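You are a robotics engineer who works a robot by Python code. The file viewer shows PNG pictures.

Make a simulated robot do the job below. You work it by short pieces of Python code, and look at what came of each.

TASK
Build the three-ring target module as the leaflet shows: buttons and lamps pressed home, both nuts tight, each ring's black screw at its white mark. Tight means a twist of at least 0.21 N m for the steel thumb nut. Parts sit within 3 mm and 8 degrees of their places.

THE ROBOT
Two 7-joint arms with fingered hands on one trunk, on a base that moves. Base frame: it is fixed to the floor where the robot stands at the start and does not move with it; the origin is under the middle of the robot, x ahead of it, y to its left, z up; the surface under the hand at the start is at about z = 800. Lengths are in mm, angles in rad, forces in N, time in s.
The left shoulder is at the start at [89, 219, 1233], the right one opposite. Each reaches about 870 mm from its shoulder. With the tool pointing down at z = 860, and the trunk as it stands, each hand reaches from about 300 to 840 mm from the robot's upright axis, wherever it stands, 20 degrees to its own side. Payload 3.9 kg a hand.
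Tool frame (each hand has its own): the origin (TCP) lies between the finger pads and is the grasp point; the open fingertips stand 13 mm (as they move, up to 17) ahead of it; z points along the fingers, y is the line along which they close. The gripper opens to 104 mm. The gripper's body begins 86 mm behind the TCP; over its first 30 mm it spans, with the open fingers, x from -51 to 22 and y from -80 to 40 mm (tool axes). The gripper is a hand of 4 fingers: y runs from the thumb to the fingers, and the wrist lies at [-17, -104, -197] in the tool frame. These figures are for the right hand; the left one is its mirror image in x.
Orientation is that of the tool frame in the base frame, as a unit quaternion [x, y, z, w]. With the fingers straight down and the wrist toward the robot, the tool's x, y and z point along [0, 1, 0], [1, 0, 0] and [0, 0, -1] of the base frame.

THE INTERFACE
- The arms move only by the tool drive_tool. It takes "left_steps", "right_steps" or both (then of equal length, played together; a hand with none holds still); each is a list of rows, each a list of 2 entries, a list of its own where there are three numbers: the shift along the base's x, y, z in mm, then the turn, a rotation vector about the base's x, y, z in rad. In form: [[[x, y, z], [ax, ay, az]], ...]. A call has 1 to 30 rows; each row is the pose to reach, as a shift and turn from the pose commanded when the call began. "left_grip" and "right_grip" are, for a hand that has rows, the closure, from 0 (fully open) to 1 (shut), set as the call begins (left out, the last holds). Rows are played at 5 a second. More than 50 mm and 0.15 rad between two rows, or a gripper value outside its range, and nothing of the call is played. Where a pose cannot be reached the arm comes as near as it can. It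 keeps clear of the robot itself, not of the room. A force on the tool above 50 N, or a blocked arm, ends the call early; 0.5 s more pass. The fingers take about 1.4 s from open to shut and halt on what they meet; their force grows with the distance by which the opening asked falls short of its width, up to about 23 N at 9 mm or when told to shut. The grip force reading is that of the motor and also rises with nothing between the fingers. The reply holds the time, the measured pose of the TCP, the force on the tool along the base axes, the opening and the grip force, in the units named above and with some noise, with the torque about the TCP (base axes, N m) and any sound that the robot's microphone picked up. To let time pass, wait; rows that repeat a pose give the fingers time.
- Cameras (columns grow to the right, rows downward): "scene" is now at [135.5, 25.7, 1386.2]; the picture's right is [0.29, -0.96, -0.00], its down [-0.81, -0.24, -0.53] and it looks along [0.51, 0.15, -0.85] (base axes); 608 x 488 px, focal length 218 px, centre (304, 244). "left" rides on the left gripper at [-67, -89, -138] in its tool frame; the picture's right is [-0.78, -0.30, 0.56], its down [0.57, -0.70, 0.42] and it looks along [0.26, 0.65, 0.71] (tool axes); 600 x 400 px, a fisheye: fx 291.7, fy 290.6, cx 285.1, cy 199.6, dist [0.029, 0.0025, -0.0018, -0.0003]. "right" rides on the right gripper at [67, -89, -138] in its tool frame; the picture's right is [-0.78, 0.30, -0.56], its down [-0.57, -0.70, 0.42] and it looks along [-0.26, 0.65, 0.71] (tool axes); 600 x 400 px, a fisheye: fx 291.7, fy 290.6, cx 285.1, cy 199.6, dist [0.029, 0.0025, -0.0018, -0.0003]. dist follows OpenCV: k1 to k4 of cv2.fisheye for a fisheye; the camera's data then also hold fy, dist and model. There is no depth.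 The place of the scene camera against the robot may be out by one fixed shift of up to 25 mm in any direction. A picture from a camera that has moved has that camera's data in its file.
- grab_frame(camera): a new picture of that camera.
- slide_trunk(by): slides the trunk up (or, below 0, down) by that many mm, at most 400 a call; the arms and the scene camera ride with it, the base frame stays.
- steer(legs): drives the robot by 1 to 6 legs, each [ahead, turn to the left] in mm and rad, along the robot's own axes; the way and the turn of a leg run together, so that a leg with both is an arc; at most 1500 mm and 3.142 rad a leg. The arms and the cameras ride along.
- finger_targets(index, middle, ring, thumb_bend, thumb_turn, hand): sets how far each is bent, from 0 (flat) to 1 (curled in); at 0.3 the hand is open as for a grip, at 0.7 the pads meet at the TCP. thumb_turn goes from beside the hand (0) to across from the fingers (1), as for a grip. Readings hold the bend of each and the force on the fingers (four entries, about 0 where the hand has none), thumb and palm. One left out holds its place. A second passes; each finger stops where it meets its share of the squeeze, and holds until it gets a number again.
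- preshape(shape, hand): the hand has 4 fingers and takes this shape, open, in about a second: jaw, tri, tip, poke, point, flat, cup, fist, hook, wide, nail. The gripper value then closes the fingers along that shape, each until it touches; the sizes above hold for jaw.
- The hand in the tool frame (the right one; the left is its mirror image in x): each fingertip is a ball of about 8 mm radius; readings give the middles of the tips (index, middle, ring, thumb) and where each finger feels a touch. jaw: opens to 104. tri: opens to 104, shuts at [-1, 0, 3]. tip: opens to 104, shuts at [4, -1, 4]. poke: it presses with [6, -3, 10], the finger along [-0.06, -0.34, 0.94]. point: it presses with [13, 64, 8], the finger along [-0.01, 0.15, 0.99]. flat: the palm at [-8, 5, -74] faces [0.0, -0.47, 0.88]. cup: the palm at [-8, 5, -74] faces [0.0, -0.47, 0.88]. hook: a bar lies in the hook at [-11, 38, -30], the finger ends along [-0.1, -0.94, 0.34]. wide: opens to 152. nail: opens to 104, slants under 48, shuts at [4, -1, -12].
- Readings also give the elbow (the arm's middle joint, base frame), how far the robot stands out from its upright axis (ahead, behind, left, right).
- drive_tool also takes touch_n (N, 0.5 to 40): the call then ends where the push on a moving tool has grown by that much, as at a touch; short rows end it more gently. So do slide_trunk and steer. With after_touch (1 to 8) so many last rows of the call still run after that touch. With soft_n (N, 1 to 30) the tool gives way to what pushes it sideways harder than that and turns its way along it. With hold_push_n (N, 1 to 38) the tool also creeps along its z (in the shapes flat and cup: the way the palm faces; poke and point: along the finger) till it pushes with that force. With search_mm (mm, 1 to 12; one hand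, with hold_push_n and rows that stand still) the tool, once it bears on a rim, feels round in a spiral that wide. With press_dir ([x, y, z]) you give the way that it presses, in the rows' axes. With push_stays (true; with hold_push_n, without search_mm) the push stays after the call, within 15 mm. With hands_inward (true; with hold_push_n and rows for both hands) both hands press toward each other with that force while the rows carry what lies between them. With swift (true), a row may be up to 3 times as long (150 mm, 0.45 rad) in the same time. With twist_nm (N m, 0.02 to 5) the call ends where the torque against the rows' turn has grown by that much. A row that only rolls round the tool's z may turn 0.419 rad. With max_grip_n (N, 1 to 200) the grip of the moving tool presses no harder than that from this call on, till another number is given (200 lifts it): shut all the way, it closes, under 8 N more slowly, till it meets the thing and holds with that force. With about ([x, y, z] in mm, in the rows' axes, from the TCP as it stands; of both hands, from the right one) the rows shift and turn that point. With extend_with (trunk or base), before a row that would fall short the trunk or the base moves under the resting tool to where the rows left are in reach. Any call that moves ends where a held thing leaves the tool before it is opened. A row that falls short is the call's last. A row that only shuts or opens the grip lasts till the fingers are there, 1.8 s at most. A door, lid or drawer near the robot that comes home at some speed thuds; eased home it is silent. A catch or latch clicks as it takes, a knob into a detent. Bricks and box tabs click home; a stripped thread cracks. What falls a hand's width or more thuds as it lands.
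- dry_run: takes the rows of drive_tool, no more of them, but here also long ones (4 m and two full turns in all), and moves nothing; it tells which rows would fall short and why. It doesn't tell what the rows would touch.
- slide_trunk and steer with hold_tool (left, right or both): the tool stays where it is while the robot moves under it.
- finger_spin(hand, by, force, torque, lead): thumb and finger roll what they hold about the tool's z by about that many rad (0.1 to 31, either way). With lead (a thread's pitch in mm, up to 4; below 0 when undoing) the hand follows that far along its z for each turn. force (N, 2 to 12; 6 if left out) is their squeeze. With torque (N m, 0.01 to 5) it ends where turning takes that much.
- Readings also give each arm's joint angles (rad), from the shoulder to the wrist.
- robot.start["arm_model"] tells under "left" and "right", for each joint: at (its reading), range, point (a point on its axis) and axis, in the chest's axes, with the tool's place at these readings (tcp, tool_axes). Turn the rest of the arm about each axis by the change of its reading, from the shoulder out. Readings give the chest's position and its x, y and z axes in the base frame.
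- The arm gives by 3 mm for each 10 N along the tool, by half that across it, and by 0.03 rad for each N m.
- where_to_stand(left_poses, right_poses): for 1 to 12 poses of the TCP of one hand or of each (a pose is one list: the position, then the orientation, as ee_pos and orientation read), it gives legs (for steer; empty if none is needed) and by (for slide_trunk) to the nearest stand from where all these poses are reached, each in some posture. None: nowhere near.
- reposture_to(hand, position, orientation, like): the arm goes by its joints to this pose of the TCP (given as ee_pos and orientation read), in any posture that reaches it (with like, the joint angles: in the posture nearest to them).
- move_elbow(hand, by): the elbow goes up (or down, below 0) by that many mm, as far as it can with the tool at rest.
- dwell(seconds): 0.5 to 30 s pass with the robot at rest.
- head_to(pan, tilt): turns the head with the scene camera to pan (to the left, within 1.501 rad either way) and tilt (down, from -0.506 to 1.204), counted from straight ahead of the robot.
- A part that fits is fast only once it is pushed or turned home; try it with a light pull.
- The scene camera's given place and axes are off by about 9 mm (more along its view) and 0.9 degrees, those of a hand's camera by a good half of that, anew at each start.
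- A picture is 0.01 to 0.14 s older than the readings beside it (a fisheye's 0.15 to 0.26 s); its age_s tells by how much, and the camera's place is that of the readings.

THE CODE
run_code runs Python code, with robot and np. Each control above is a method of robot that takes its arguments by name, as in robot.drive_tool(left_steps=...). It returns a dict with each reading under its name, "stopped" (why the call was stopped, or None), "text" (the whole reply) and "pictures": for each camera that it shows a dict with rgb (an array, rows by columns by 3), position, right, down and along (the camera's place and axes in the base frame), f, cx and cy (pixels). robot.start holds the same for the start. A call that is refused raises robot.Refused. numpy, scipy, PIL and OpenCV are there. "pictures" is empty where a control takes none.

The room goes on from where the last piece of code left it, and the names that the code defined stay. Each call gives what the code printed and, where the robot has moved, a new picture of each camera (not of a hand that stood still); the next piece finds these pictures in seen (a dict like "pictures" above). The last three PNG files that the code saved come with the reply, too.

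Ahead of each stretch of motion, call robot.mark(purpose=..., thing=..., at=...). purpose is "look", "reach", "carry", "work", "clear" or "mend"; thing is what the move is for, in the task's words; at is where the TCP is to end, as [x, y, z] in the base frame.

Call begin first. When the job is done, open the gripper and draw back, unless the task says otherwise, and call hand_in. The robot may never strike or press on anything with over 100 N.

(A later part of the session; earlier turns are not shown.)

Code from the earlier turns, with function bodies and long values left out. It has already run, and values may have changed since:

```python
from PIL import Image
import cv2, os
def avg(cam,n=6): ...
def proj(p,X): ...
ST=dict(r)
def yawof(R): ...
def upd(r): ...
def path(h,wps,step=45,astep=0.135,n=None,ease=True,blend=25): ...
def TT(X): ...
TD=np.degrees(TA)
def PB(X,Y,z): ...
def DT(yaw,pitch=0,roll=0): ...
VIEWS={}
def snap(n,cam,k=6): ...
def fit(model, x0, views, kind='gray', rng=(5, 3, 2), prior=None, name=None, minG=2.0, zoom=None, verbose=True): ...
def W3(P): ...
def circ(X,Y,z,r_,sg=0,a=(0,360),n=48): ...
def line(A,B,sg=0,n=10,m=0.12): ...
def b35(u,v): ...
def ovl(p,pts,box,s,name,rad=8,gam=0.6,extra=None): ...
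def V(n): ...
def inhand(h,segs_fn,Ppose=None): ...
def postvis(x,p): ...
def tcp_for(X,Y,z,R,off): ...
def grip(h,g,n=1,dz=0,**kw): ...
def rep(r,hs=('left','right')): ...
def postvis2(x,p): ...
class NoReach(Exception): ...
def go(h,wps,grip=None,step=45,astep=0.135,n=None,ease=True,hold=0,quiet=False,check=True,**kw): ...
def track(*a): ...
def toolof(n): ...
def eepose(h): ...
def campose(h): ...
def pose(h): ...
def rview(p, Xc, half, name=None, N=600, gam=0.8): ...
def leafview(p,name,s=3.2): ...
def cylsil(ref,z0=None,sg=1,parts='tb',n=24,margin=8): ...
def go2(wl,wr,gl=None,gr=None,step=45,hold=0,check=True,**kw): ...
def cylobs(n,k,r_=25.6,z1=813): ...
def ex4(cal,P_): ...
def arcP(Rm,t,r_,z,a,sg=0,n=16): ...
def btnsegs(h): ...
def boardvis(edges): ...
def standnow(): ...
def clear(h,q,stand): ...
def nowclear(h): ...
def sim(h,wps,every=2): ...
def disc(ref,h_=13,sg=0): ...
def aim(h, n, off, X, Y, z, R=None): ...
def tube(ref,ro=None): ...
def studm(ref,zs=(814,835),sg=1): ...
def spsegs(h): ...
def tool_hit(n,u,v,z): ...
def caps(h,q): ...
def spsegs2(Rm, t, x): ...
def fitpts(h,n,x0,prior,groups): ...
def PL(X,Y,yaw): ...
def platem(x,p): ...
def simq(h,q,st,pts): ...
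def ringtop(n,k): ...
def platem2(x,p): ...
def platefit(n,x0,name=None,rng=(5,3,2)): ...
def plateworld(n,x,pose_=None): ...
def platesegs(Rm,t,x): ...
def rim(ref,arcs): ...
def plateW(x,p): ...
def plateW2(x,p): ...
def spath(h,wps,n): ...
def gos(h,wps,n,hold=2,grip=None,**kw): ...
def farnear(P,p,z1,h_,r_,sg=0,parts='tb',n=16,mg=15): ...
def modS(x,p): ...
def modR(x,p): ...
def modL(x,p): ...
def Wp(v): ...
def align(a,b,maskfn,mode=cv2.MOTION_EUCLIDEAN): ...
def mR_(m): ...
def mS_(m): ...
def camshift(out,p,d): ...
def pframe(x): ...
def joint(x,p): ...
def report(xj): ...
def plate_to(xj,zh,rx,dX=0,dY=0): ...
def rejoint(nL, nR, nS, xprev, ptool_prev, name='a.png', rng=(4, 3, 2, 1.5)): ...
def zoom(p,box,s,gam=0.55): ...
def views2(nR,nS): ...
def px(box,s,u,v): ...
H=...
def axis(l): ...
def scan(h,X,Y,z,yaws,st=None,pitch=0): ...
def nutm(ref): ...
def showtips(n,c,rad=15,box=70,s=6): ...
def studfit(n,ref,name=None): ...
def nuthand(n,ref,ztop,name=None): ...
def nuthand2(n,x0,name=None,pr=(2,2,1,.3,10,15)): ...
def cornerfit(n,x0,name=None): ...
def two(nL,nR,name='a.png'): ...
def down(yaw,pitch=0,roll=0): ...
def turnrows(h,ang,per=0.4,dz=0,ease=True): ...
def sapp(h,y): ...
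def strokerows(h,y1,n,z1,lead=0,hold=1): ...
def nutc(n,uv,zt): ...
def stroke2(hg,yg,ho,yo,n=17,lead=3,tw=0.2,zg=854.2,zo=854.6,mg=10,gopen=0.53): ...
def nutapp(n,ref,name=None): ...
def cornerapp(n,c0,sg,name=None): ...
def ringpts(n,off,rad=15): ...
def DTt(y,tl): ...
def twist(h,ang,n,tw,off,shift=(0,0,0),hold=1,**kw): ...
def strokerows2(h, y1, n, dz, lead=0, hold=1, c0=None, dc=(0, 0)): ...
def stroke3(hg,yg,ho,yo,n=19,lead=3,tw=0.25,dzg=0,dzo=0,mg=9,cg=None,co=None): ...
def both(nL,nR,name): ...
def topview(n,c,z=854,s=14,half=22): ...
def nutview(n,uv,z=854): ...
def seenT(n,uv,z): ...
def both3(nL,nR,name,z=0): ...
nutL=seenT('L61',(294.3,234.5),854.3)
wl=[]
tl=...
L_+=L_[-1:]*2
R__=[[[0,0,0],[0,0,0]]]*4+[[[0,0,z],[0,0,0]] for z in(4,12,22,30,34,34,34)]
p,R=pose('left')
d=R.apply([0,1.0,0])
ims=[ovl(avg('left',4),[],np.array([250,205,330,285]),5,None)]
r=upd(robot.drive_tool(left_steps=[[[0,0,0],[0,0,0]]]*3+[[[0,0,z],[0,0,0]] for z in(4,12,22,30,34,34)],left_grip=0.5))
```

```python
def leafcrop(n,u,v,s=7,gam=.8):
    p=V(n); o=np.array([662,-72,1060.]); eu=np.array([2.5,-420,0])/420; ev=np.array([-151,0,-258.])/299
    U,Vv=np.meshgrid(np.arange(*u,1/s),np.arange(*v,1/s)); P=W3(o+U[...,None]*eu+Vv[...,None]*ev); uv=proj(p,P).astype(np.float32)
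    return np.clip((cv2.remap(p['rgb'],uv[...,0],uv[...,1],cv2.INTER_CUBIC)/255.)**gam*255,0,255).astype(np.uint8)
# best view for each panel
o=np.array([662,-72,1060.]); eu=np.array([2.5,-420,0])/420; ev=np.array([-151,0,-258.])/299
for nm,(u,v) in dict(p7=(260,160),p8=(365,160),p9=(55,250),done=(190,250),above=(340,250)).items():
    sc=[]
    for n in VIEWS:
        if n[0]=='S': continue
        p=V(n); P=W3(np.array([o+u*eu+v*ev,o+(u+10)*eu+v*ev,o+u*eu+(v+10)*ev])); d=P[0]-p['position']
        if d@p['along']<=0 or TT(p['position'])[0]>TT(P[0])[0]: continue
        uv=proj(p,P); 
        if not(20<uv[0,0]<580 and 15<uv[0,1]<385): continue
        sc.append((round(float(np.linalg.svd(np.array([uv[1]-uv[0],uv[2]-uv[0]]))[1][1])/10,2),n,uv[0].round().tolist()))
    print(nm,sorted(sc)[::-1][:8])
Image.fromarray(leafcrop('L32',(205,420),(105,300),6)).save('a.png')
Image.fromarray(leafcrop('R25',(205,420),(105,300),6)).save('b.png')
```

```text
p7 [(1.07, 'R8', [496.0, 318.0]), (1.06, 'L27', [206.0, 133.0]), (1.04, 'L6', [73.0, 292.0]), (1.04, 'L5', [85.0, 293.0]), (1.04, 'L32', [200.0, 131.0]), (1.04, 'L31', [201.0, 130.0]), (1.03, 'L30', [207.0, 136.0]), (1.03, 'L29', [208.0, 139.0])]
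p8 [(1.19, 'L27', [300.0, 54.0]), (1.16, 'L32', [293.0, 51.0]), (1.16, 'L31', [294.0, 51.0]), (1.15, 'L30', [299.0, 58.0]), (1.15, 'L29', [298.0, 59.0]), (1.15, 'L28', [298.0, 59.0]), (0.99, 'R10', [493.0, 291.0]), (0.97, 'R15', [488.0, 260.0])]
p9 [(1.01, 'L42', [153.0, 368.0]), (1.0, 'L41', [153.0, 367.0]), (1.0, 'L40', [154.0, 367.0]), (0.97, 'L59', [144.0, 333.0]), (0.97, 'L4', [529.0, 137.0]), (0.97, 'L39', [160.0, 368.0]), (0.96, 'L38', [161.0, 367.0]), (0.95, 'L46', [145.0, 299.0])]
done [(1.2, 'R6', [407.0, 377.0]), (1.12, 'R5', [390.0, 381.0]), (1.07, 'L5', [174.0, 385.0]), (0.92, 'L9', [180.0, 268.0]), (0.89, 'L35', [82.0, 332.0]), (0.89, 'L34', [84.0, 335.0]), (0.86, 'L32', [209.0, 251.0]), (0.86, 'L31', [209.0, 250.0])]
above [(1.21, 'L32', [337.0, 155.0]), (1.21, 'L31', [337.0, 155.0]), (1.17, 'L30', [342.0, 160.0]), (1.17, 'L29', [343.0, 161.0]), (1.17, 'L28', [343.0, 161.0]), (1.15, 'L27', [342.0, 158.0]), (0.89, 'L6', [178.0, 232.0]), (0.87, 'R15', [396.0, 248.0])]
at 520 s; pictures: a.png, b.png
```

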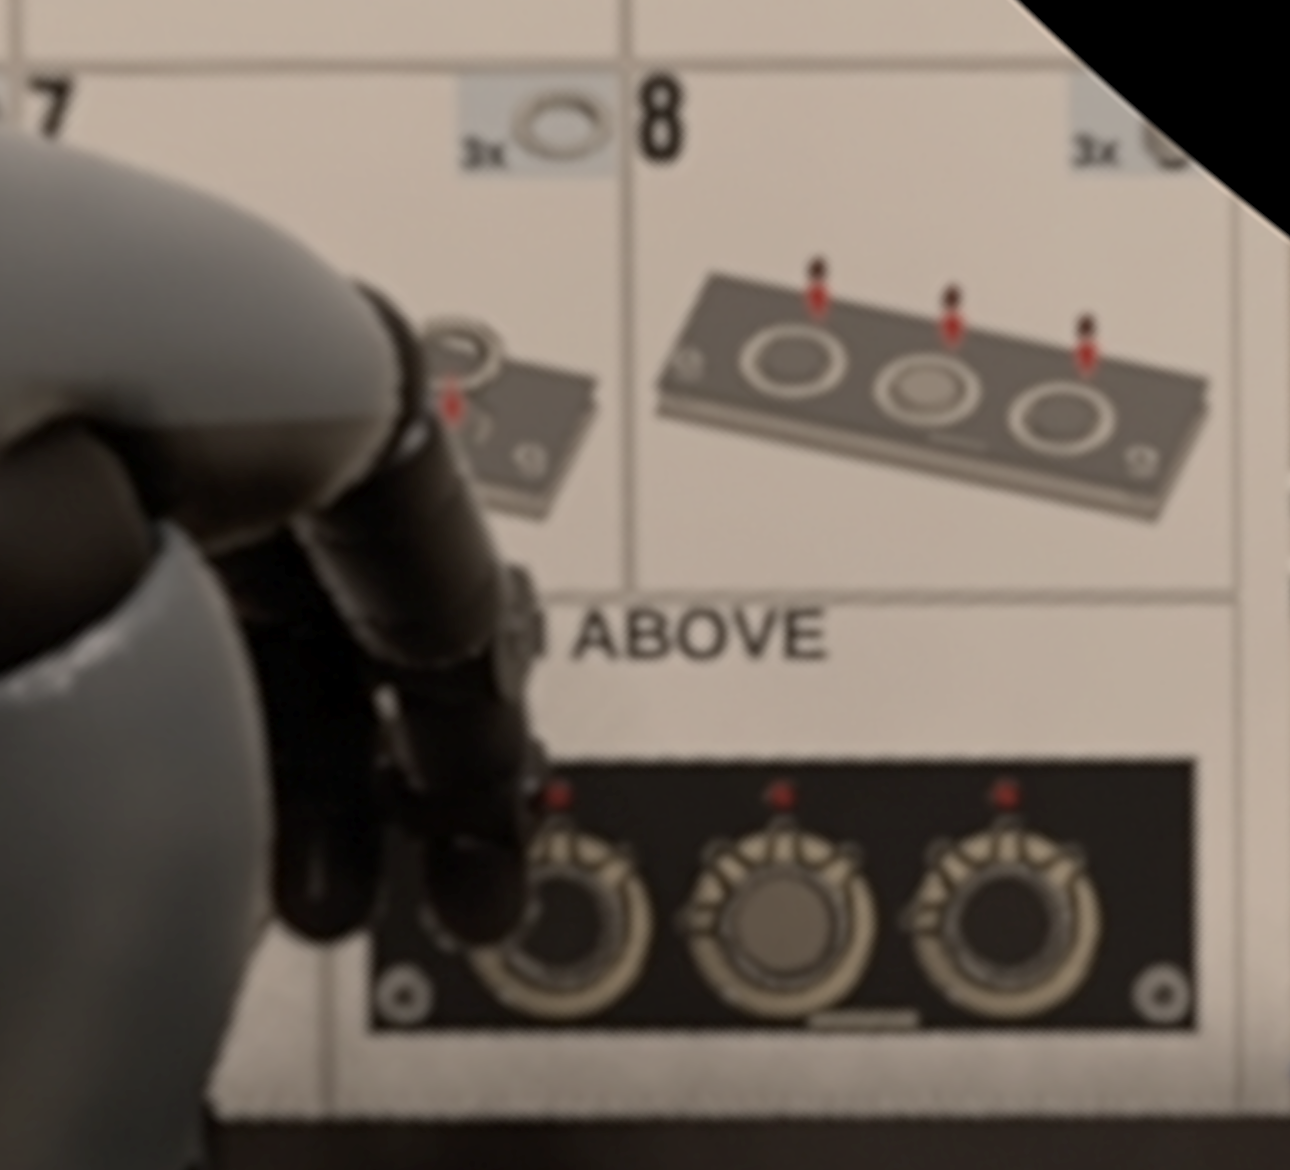

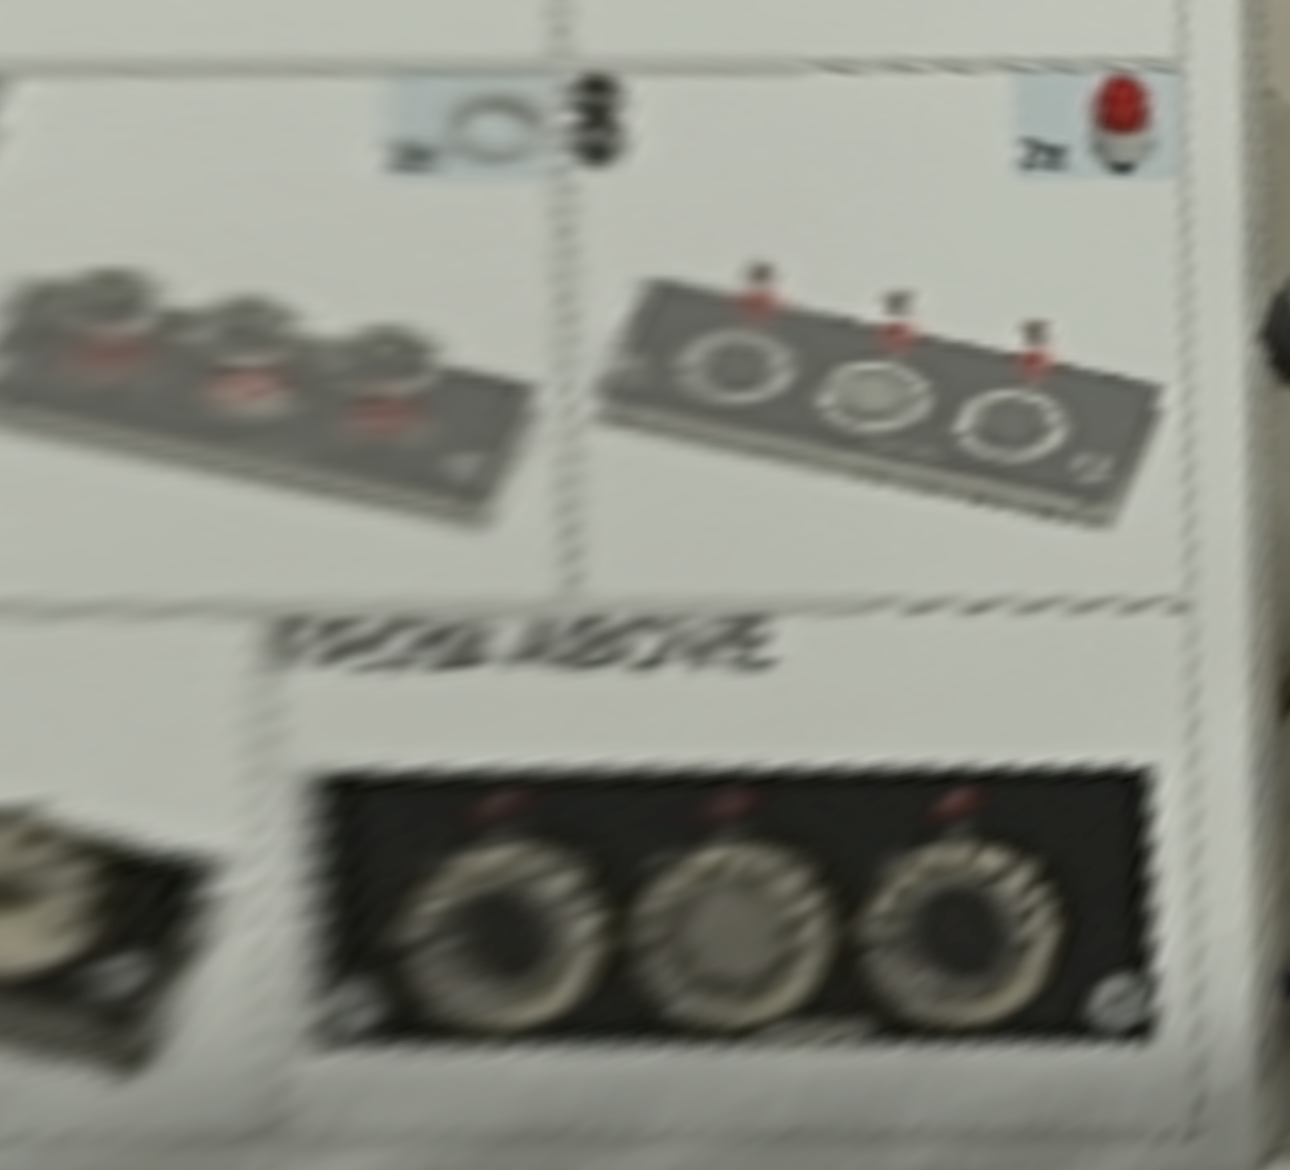

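```python
def bestviews(P,k=6,excl=()):
    sc=[]
    for n in VIEWS:
        p=V(n); d=P-p['position']; D=np.linalg.norm(d)
        if d@p['along']<=0.3*D: continue
        uv=proj(p,P); w=p['rgb'].shape
        if not(35<uv[0]<w[1]-35 and 25<uv[1]<w[0]-25): continue
        sc.append((int(D*290/p['f']),n,int(np.degrees(np.arcsin(-d[2]/D)))))
    return sorted(sc)[:k]
for nm,c in dict(W1=(473,80),W2=(775,-569),W3=(403,-860)).items(): print(nm,bestviews(PB(*c,806),14))
Image.fromarray(np.vstack([np.hstack([rview(V('L54'),PB(473,80,806),65),rview(V('R25'),PB(775,-569,806),65),rview(V('R49'),PB(403,-860,806),65)]),np.hstack([rview(V('L32'),PB(775,-569,806),65),rview(V('R24'),PB(403,-860,806),65),cv2.resize(leafcrop('R8',(205,315),(105,215),6),(600,600))])])).save('c.png')
```

```text
W1 [(204, 'L26', 53), (236, 'L23', 37), (244, 'L24', 39), (244, 'L25', 39), (247, 'L22', 41), (276, 'L20', 57), (276, 'L21', 57), (295, 'L54', 39), (296, 'L7', 76), (373, 'L10', 28), (455, 'R6', 22), (465, 'R5', 24), (486, 'L3', 77), (512, 'L2', 54)]
W2 [(333, 'R26', 25), (335, 'R27', 25), (367, 'R25', 33), (408, 'R4', 20), (411, 'R3', 21), (426, 'R13', 44), (444, 'R2', 31), (485, 'L13', 16), (488, 'L27', 24), (488, 'L31', 21), (488, 'L32', 21), (492, 'L28', 22), (492, 'L29', 22), (492, 'L30', 22)]
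W3 [(444, 'L15', 26), (452, 'L14', 26), (579, 'R0', 37), (708, 'L34', 12), (708, 'L35', 11), (716, 'L33', 16), (830, 'L43', 13), (834, 'L42', 13), (835, 'L40', 13), (835, 'L41', 13), (838, 'L39', 13), (840, 'L38', 14), (841, 'L36', 15), (841, 'L37', 14)]
at 520 s; pictures: c.png
```

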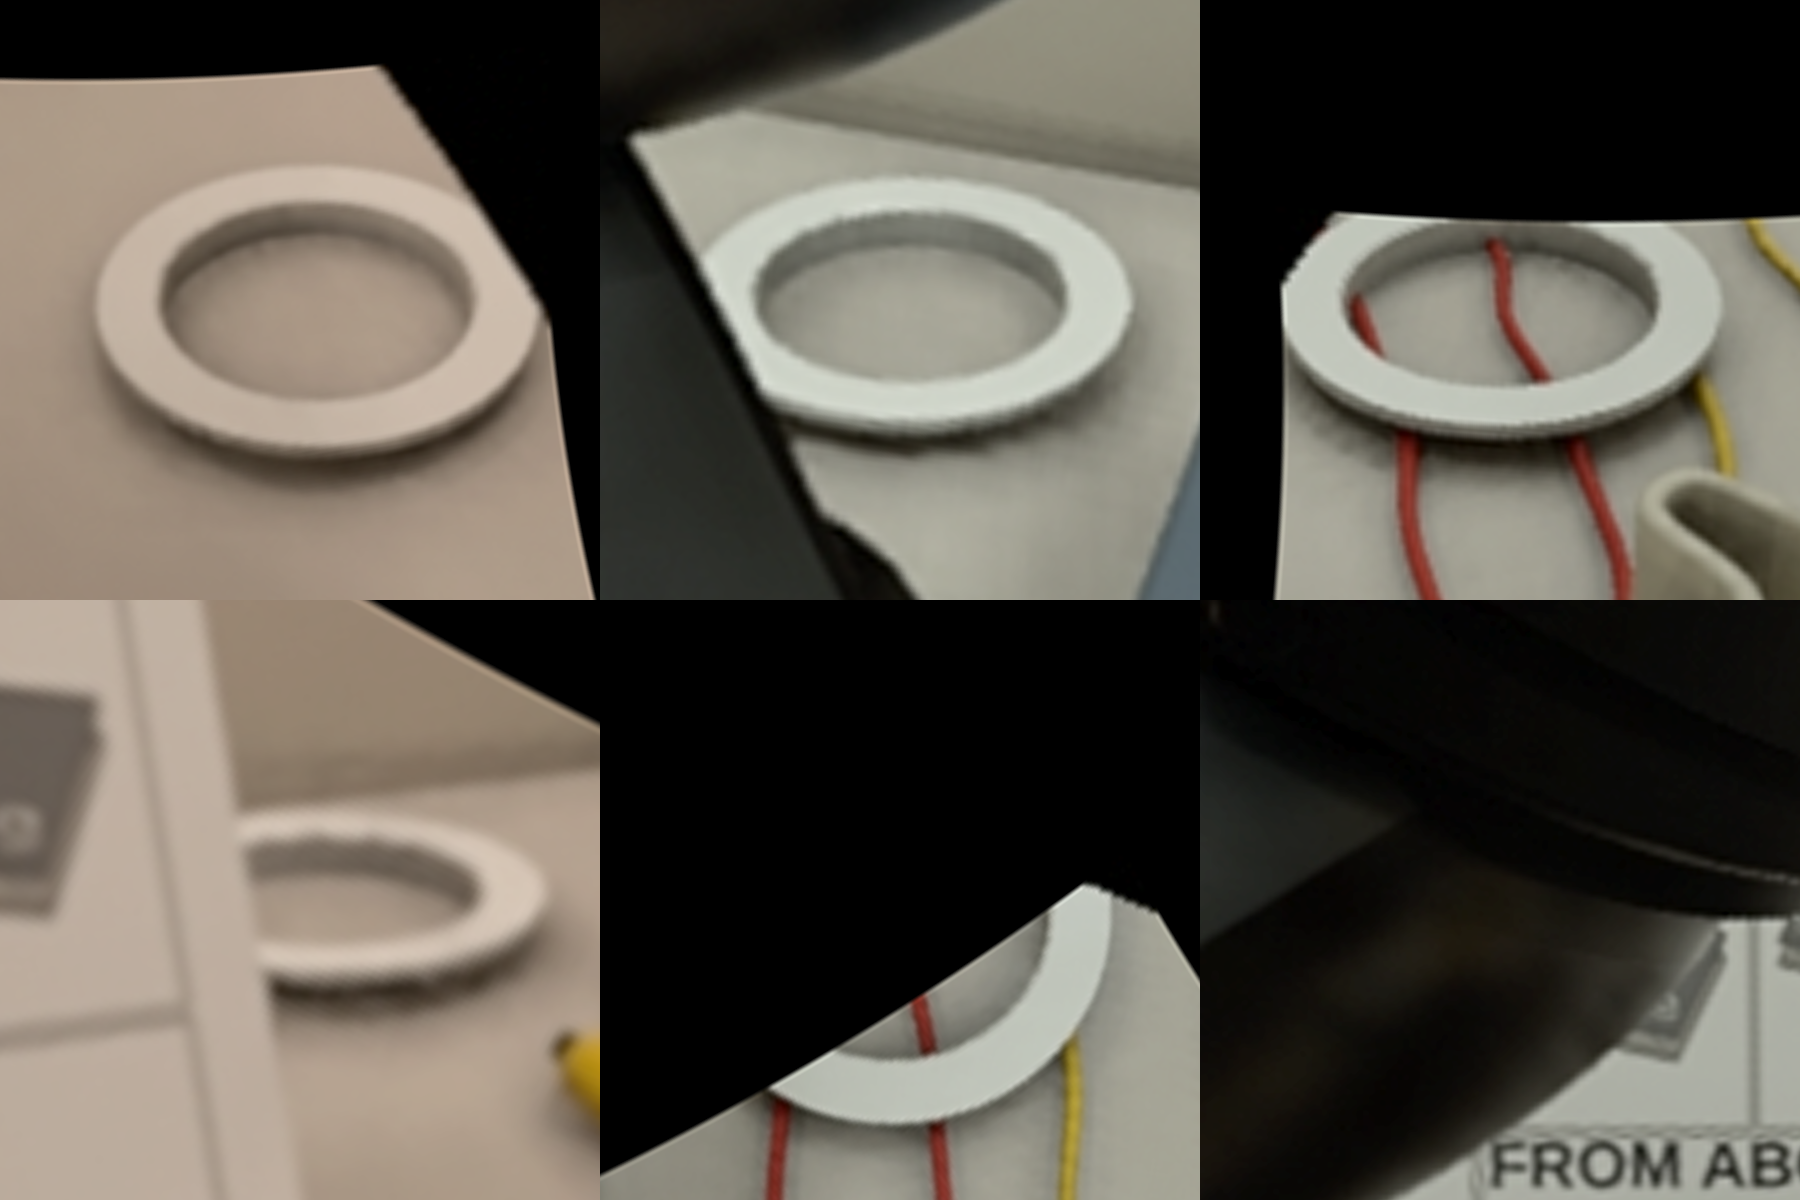

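```python
wl=[(PB(400,-50,890),DT(-55)),(PB(473,80,862),DT(-20))]
wr=[(PB(375,-680,895),DT(60)),(PB(398,-800,890),DT(32)),(PB(403,-860,862),DT(20))]
robot.mark(purpose='reach',thing='white rings',at=PB(473,80,862).round().tolist())
go2(wl,wr,gl=0,gr=0,step=42,hold=2); print(ST['left_fingertips'],ST['right_fingertips'])
snap('L64','left'); snap('R59','right'); snap('S23','scene')
Image.fromarray(zoom(V('L64'),(150,100,500,400),3,.7)).save('a.png'); Image.fromarray(zoom(V('R59'),(80,100,430,400),3,.7)).save('b.png')
```

```text
t 522.8 stopped: None
  left T [474.5  80.8 860.3] yawT -19.9 tiltT [-0.3  0.1] F [-0.2  1.1 -0.5] Tq [ 0.04  0.01 -0.03] gap 95.8 gf 0.0 [0.0, 0.1, 0.1, 0.0, 0.0, 0.0]
  right T [ 403.8 -859.9  861.7] yawT 20.1 tiltT [ 0.1 -0.3] F [ 0.9 -0.4  0. ] Tq [ 0.   -0.02  0.01] gap 95.4 gf 0.1 [0.1, 0.1, 0.0, 0.0, 0.1, 0.0]
[[-12.3, 54.4, 4.3], [11.1, 59.9, 3.9], [29.5, -6.7, -54.0], [0.1, -60.3, 1.3]] [[12.4, 57.8, 3.0], [-11.9, 59.6, 4.0], [-29.7, -7.1, -53.1], [-0.5, -59.8, 0.3]]
at 524 s; pictures: scene, right, left, a.png, b.png
```

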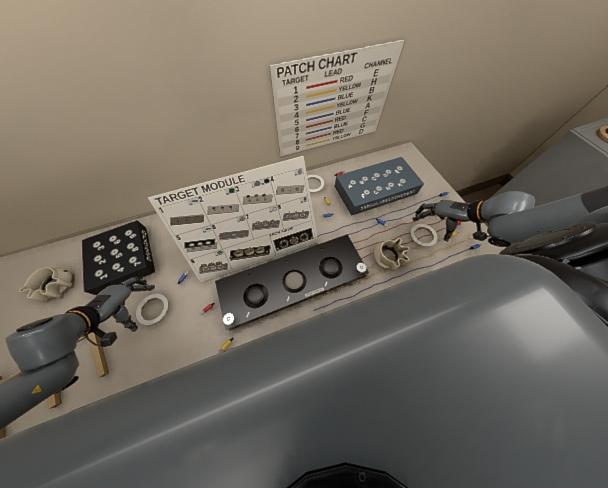

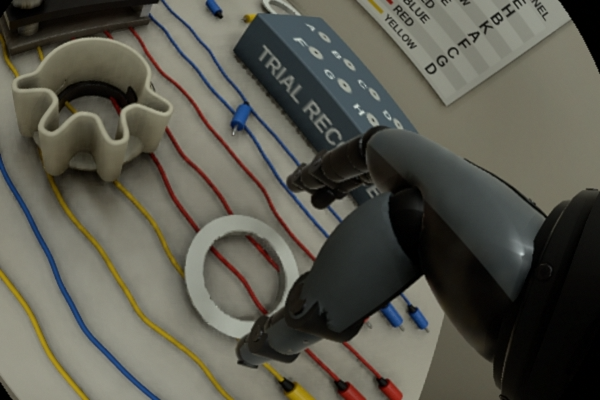

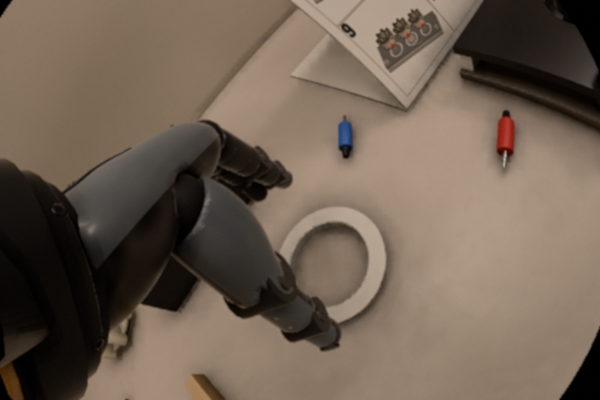

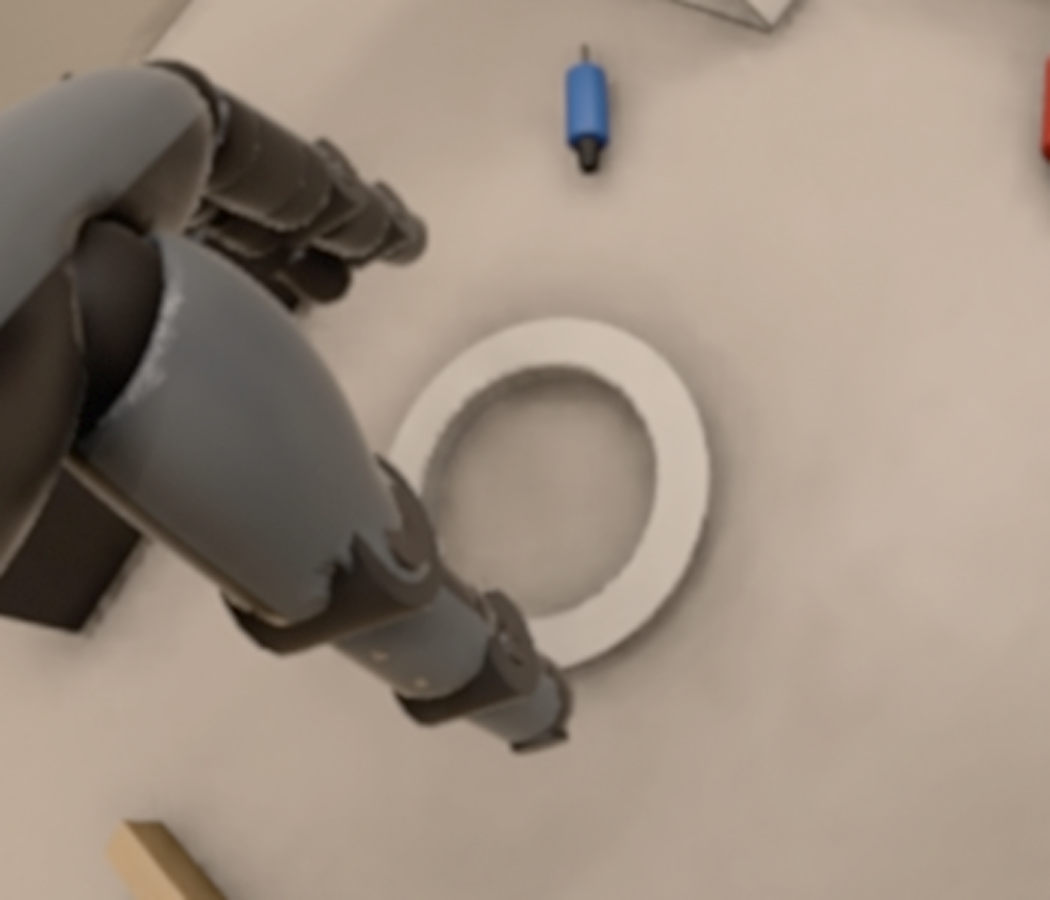

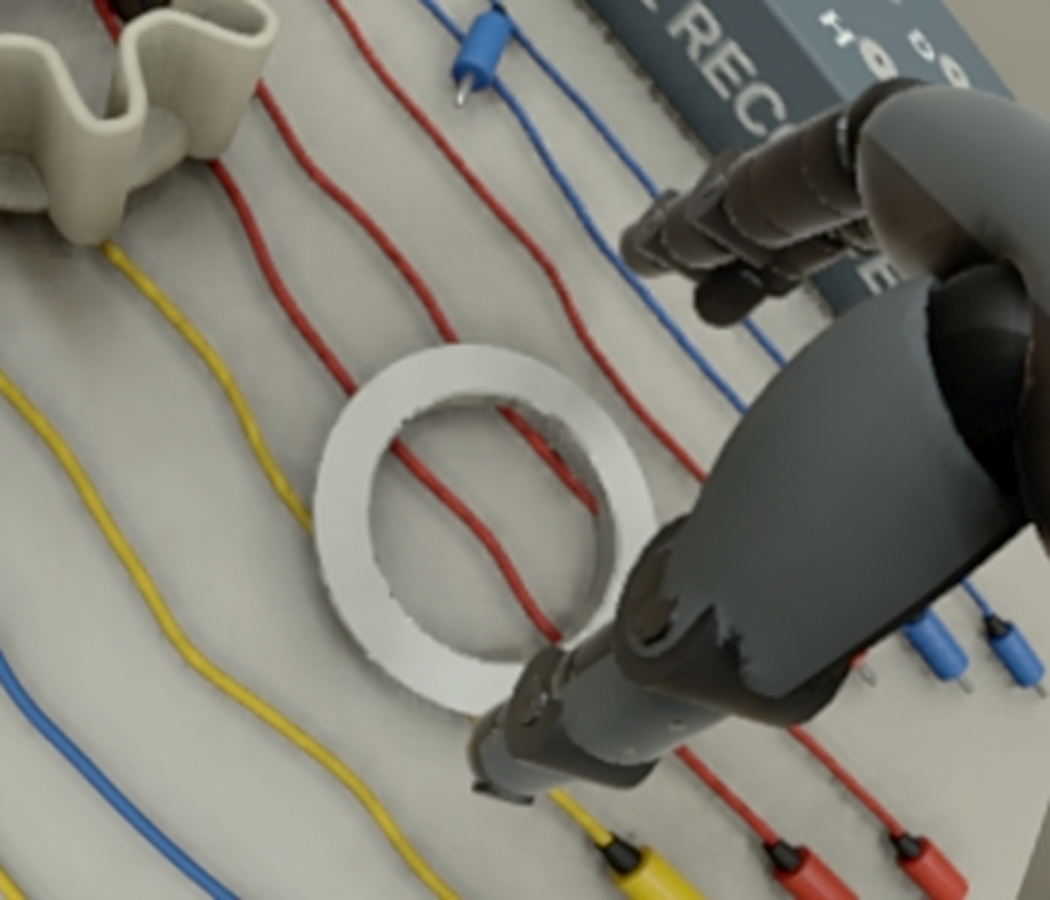

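```python
def wring(n,ref,z=809,name=None,pr=(5,5,.5,1,1),arcs=None,verbose=True):
    h=VIEWS[n]['cam']; p0,R0_=toolof(n); yw=yawof(R0_)-TD
    def m(x,p):
        X,Y,zz,ro,ri=x; a=arcs or ((yw-165,yw+60) if h=='left' else (yw-60,yw+165))
        return [circ(X,Y,zz,ro,-1,a,40),circ(X,Y,zz,ri,1,a,40)]
    return fit(m,[ref[0],ref[1],z,48,34],[V(n)],'gray',prior=list(pr),rng=(6,3,2),minG=1.5,name=name,verbose=verbose)
w1=wring('L64',H(V('L64'),(150+540/3,100+492/3),809),name='c.png'); w3=wring('R59',H(V('R59'),(80+495/3,100+530/3),809),name='d.png')
print(TT(toolof('L64')[0]),TT(toolof('R59')[0]))
```

```text
fit [474.05  78.51 808.98  46.74  33.81] n [79] med 0.2
fit [ 403.93 -860.94  809.     47.48   34.35] n [80] med 0.21
[474.5  80.4 860.1] [ 404.2 -859.9  862.2]
at 524 s; pictures: c.png, d.png
```

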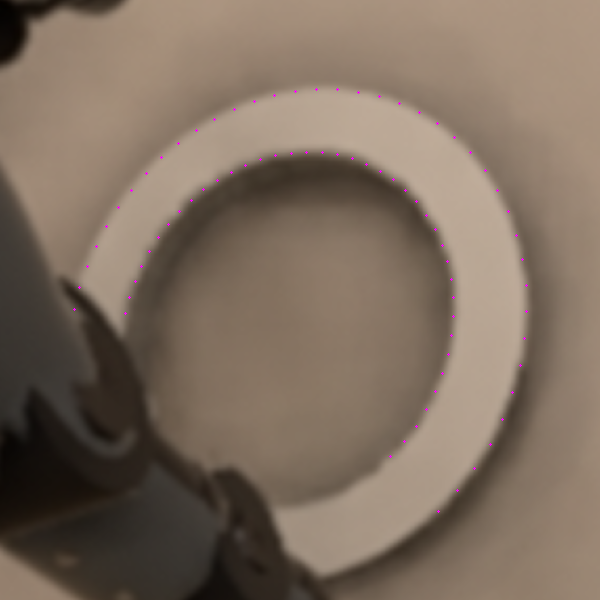

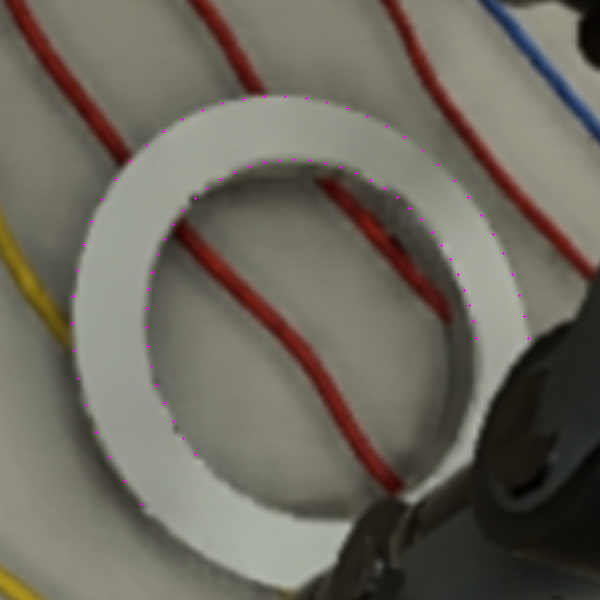

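```python
def relT(n,X,Y,z):
    h=VIEWS[n]['cam']; p0,R0_=toolof(n); p,R=pose(h); return p+R.apply(R0_.inv().apply(PB(X,Y,z)-p0))
cl=relT('L64',*w1[:3]); cr=relT('R59',*w3[:3])
Rl=DTt(-20,1); Rr=DTt(20,1)
tl=cl-Rl.apply([0,-2.3,0]); tl[2]=823; tr=cr-Rr.apply([0,-0.8,0]); tr[2]=823
robot.mark(purpose='reach',thing='white rings',at=(tl-[0,0,10]).round().tolist())
go2([(tl+[0,0,15],Rl),(tl,Rl)],[(tr+[0,0,15],Rr),(tr,Rr)],step=16,hold=2)
snap('L65','left'); snap('R60','right')
def ringin(n,ref,z=809,name=None):
    h=VIEWS[n]['cam']; w=wring(n,ref,z,name); p0,R0_=toolof(n); o=R0_.inv().apply(PB(*w[:3])-p0); tp=np.array(ST[h+'_fingertips'])[[0,1,3]]
    print(h,'ring in tool',o.round(1),'clear',(np.linalg.norm(tp[:,:2]-o[:2],axis=1)-55).round(1)); return w,o
wa,oa=ringin('L65',w1,name='e.png'); wb,ob=ringin('R60',w3,name='f.png')
```

```text
t 527.1 stopped: None
  left T [476.1  79.2 823.9] yawT -20.0 tiltT [ 0.9 -0.3] F [ 1.  -0.4 -1.4] Tq [ 0.   -0.03  0.03] gap 95.9 gf 0.1 [0.0, 0.0, 0.0, 0.0, 0.0, 0.1]
  right T [ 404.3 -860.6  822.2] yawT 19.9 tiltT [1.1 0.3] F [ 0.5 -0.7  0.2] Tq [-0.02  0.02 -0.02] gap 95.4 gf 0.1 [0.0, 0.1, 0.0, 0.0, 0.1, 0.0]
fit [474.27  78.32 808.95  46.15  33.46] n [72] med 0.24
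left ring in tool [-1.2 -2.2 14. ] clear [4.  8.3 3.1]
fit [ 403.83 -861.08  808.99   47.27   34.75] n [73] med 0.22
right ring in tool [-0.2 -0.8 13.3] clear [5.  6.5 4. ]
at 528 s; pictures: scene, right, left, e.png, f.png
```

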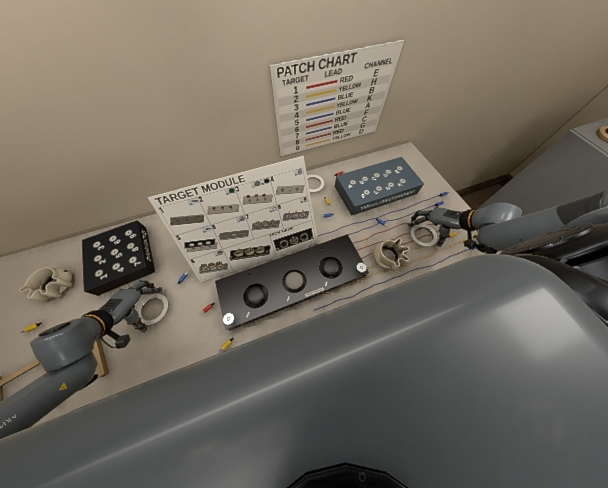

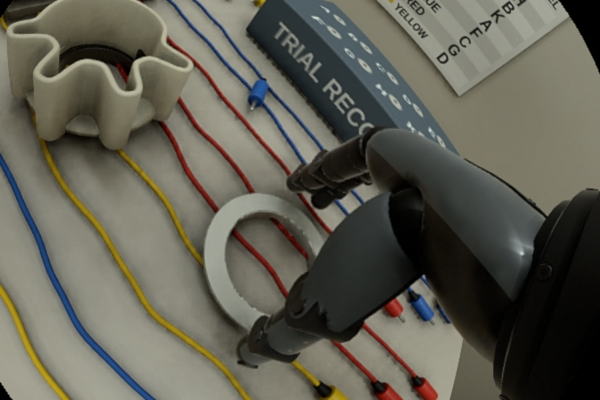

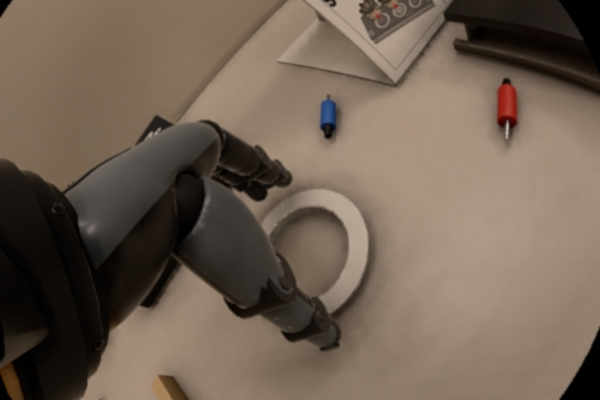

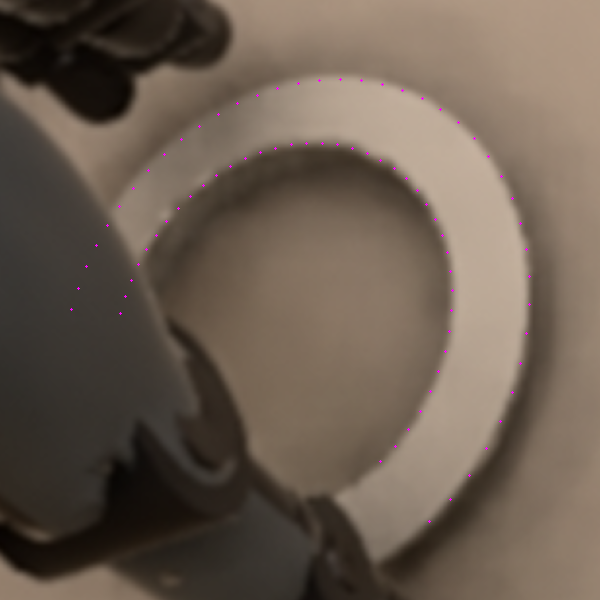

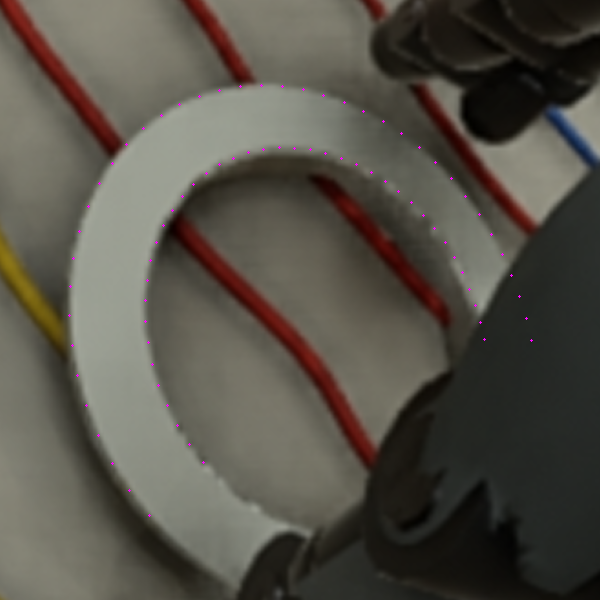

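```python
def zrows(d,n,hold=0,xy=(0,0)): 
    rows=[[PB(xy[0],xy[1],d*(i+1)/n).round(2).tolist(),[0,0,0]] for i in range(n)]; return rows+[rows[-1]]*hold
r=upd(robot.drive_tool(left_steps=zrows(-10.7,4,2,(0,-0.5)),right_steps=zrows(-9.6,4,2),touch_n=3)); rep(r); print(r.get('left_mean force'),r.get('right_mean force'))
```

```text
t 531.0 stopped: None
  left T [476.2  77.  813.8] yawT -20.0 tiltT [ 0.9 -0.3] F [-1.3 -0.2 -0.2] Tq [-0.   -0.04  0.05] gap 95.9 gf 0.0 [0.0, 0.0, 0.0, 0.1, 0.0, 0.0]
  right T [ 403.3 -860.5  813.3] yawT 20.0 tiltT [1.2 0.2] F [-0.2 -0.9 -0.2] Tq [0.02 0.03 0.01] gap 95.4 gf 0.0 [0.1, 0.0, 0.1, 0.0, 0.0, 0.1]
[-0.17, -0.37, 0.08] [0.33, 0.15, 0.28]
at 531 s; pictures: scene, right, left
```

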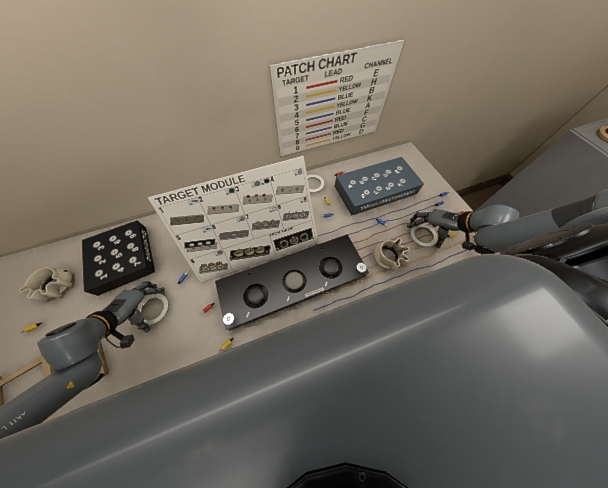

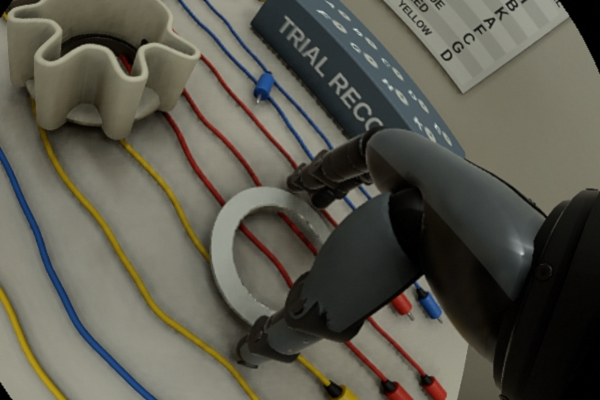

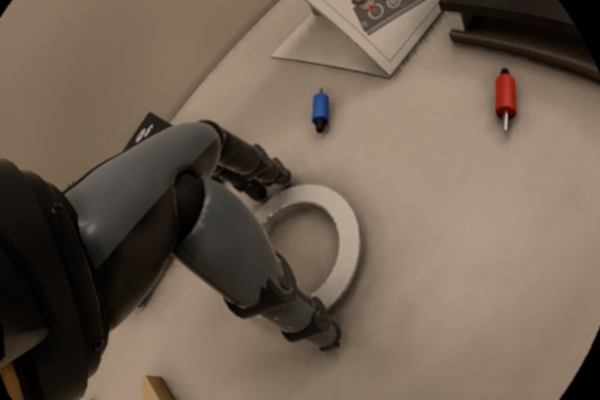

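```python
r=upd(robot.drive_tool(left_steps=zrows(-2.6,2,2),right_steps=zrows(-2.0,2,2),touch_n=3)); rep(r); print(r.get('left_mean force'),r.get('right_mean force'))
fl=(r.get('left_mean force') or ST['left_ft_force'])[2]; fr=(r.get('right_mean force') or ST['right_ft_force'])[2]
r=upd(robot.drive_tool(left_steps=zrows(max(0,0.3*fl-0.2),1,5),right_steps=zrows(max(0,0.3*fr-0.2),1,5),left_grip=1,right_grip=1,max_grip_n=6)); rep(r); print(r.get('left_mean force'),r.get('right_mean force'),ST['left_fingertips'],ST['right_fingertips'],r.get('left_touch'),r.get('right_touch'))
```

```text
t 534.0 stopped: None
  left T [475.5  77.3 810.9] yawT -20.0 tiltT [ 0.9 -0.3] F [-0.1 -0.5 -0.4] Tq [-0.01 -0.01  0.  ] gap 95.9 gf 0.2 [0.0, 0.1, 0.0, 0.0, 0.1, 0.1]
  right T [ 404.3 -861.1  811.4] yawT 20.0 tiltT [1.3 0.3] F [-0.6 -0.3 -0.1] Tq [-0.01 -0.05 -0.01] gap 95.4 gf 0.0 [0.0, 0.4, 0.0, 0.0, 0.0, 0.0]
[-0.15, -0.2, -0.26] [-0.34, -0.04, 0.17]
t 536.3 stopped: None
  left T [475.6  77.5 811.1] yawT -20.0 tiltT [ 1.  -0.3] F [-0.2  0.3  2.9] Tq [-0.02 -0.04 -0.02] gap 89.3 gf 5.7 [1.7, 5.6, 0.0, 0.0, 6.6, 0.0]
  right T [ 404.5 -860.9  811.6] yawT 20.0 tiltT [1.2 0.3] F [0.8 0.9 2.1] Tq [-0.01 -0.06 -0.02] gap 90.2 gf 6.1 [4.5, 2.9, 0.1, 0.0, 7.2, 0.0]
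[0.03, -0.21, 1.22] [-0.01, -0.09, 2.03] [[-12.1, 53.5, 5.1], [10.6, 54.2, 4.1], [30.3, -5.8, -62.8], [0.3, -52.0, 3.2]] [[12.9, 52.4, 4.8], [-10.5, 52.3, 3.5], [-30.3, -6.2, -62.7], [-1.4, -52.5, 3.0]] [[-10.9, 46.4, 1.8], [10.2, 50.1, 6.2], None, [0.9, -45.8, 2.1]] [[9.8, 46.6, 1.8], [-9.1, 45.7, 4.4], None, [-0.1, -47.3, 1.0]]
at 536 s; pictures: scene, right, left
```

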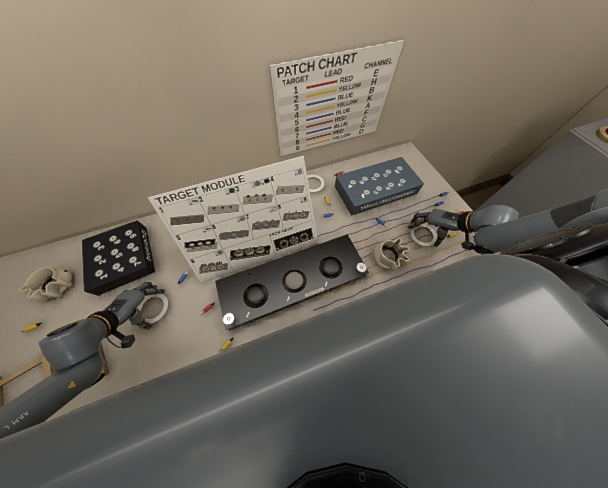

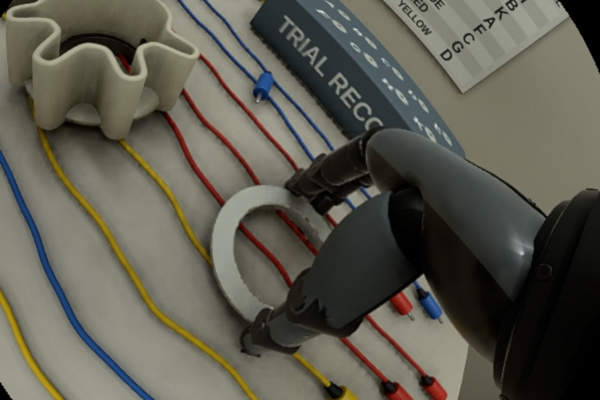

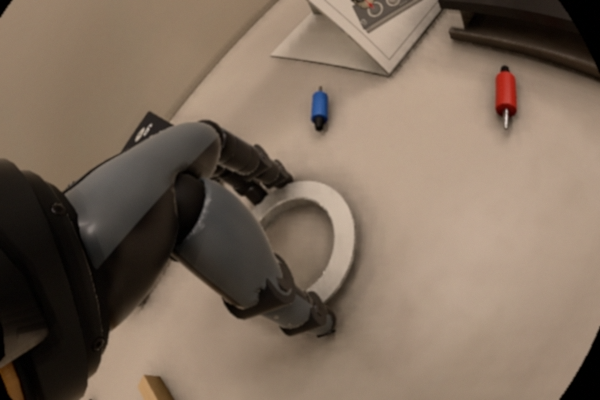

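```python
def modS2(x,p):
    X,Y,yaw,dz=x; P=PL(X,Y,yaw); out=[circ(*P(0,0,0)[:2],847.5+dz,25.6,-1,n=30)]
    for l in(-211.3,211.3): out+=[circ(*P(-40,l,0)[:2],854+dz,14.7,-1,n=20)]
    out+=[line(P(91.5,225,840+dz),P(91.5,-225,840+dz),0),line(P(85,231,840+dz),P(-20,231,840+dz),0),line(P(85,-231,840+dz),P(-20,-231,840+dz),0)]
    return out
mS2=fit(modS2,[392,-358,0.8,0],[V('S23')],'gray',prior=[5,5,2,.3],rng=(3,2,1.5),name='a.png')
P=PL(*mS2[:3]); hl=P(0,125,878); hr=P(0,-125,878); print(np.round(hl,1),np.round(hr,1))
Rl=DTt(-25,1); Rr=DTt(25,1)
wl=[(pose('left')[0]+[0,0,30],DTt(-20,1)),(PB(440,-50,884),Rl),(PB(hl[0],hl[1]+20,884),Rl),(PB(*hl),Rl)]
wr=[(pose('right')[0]+[0,0,45],DTt(20,1)),(PB(402,-835,890),DTt(20,1)),(PB(398,-600,892),Rr),(PB(*hr),Rr)]
robot.mark(purpose='carry',thing='white rings',at=PB(*hl).round().tolist())
n=17; L_=spath('left',wl,n); R__=spath('right',wr,n)
print(robot.dry_run(left_steps=L_,right_steps=R__)['text'][:100],max(np.linalg.norm(np.diff([a for a,b in R__],axis=0),axis=1)))
r=upd(robot.drive_tool(left_steps=L_+L_[-1:]*2,right_steps=R__+R__[-1:]*2)); rep(r)
snap('L66','left'); snap('R61','right')
Image.fromarray(zoom(V('L66'),(200,120,480,400),3.5,.6)).save('b.png'); Image.fromarray(zoom(V('R61'),(100,120,380,400),3.5,.6)).save('c.png')
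```

```text
fit [ 393.77 -360.01    0.94    0.01] n [100] med 0.26
[ 391.7 -235.   878. ] [ 395.8 -485.   878. ]
every row is in reach
left fingertips at the last pose, as now bent (base frame): [[491.0, -141.0, 8 41.736464871859965
t 541.4 stopped: None
  left T [ 390.9 -237.   878. ] yawT -25.3 tiltT [ 0.8 -0.8] F [-0.1  1.2 -0.4] Tq [ 0.03 -0.01  0.  ] gap 90.9 gf 5.7 [2.1, 3.4, 0.0, 0.1, 5.6, 0.1]
  right T [ 395.8 -485.4  878.5] yawT 25.0 tiltT [0.8 0.7] F [0.  0.4 0.7] Tq [ 0.02  0.03 -0.01] gap 90.1 gf 6.3 [3.3, 3.1, 0.0, 0.0, 6.2, 0.0]
at 541 s; pictures: scene, right, left, a.png, b.png, c.png
```

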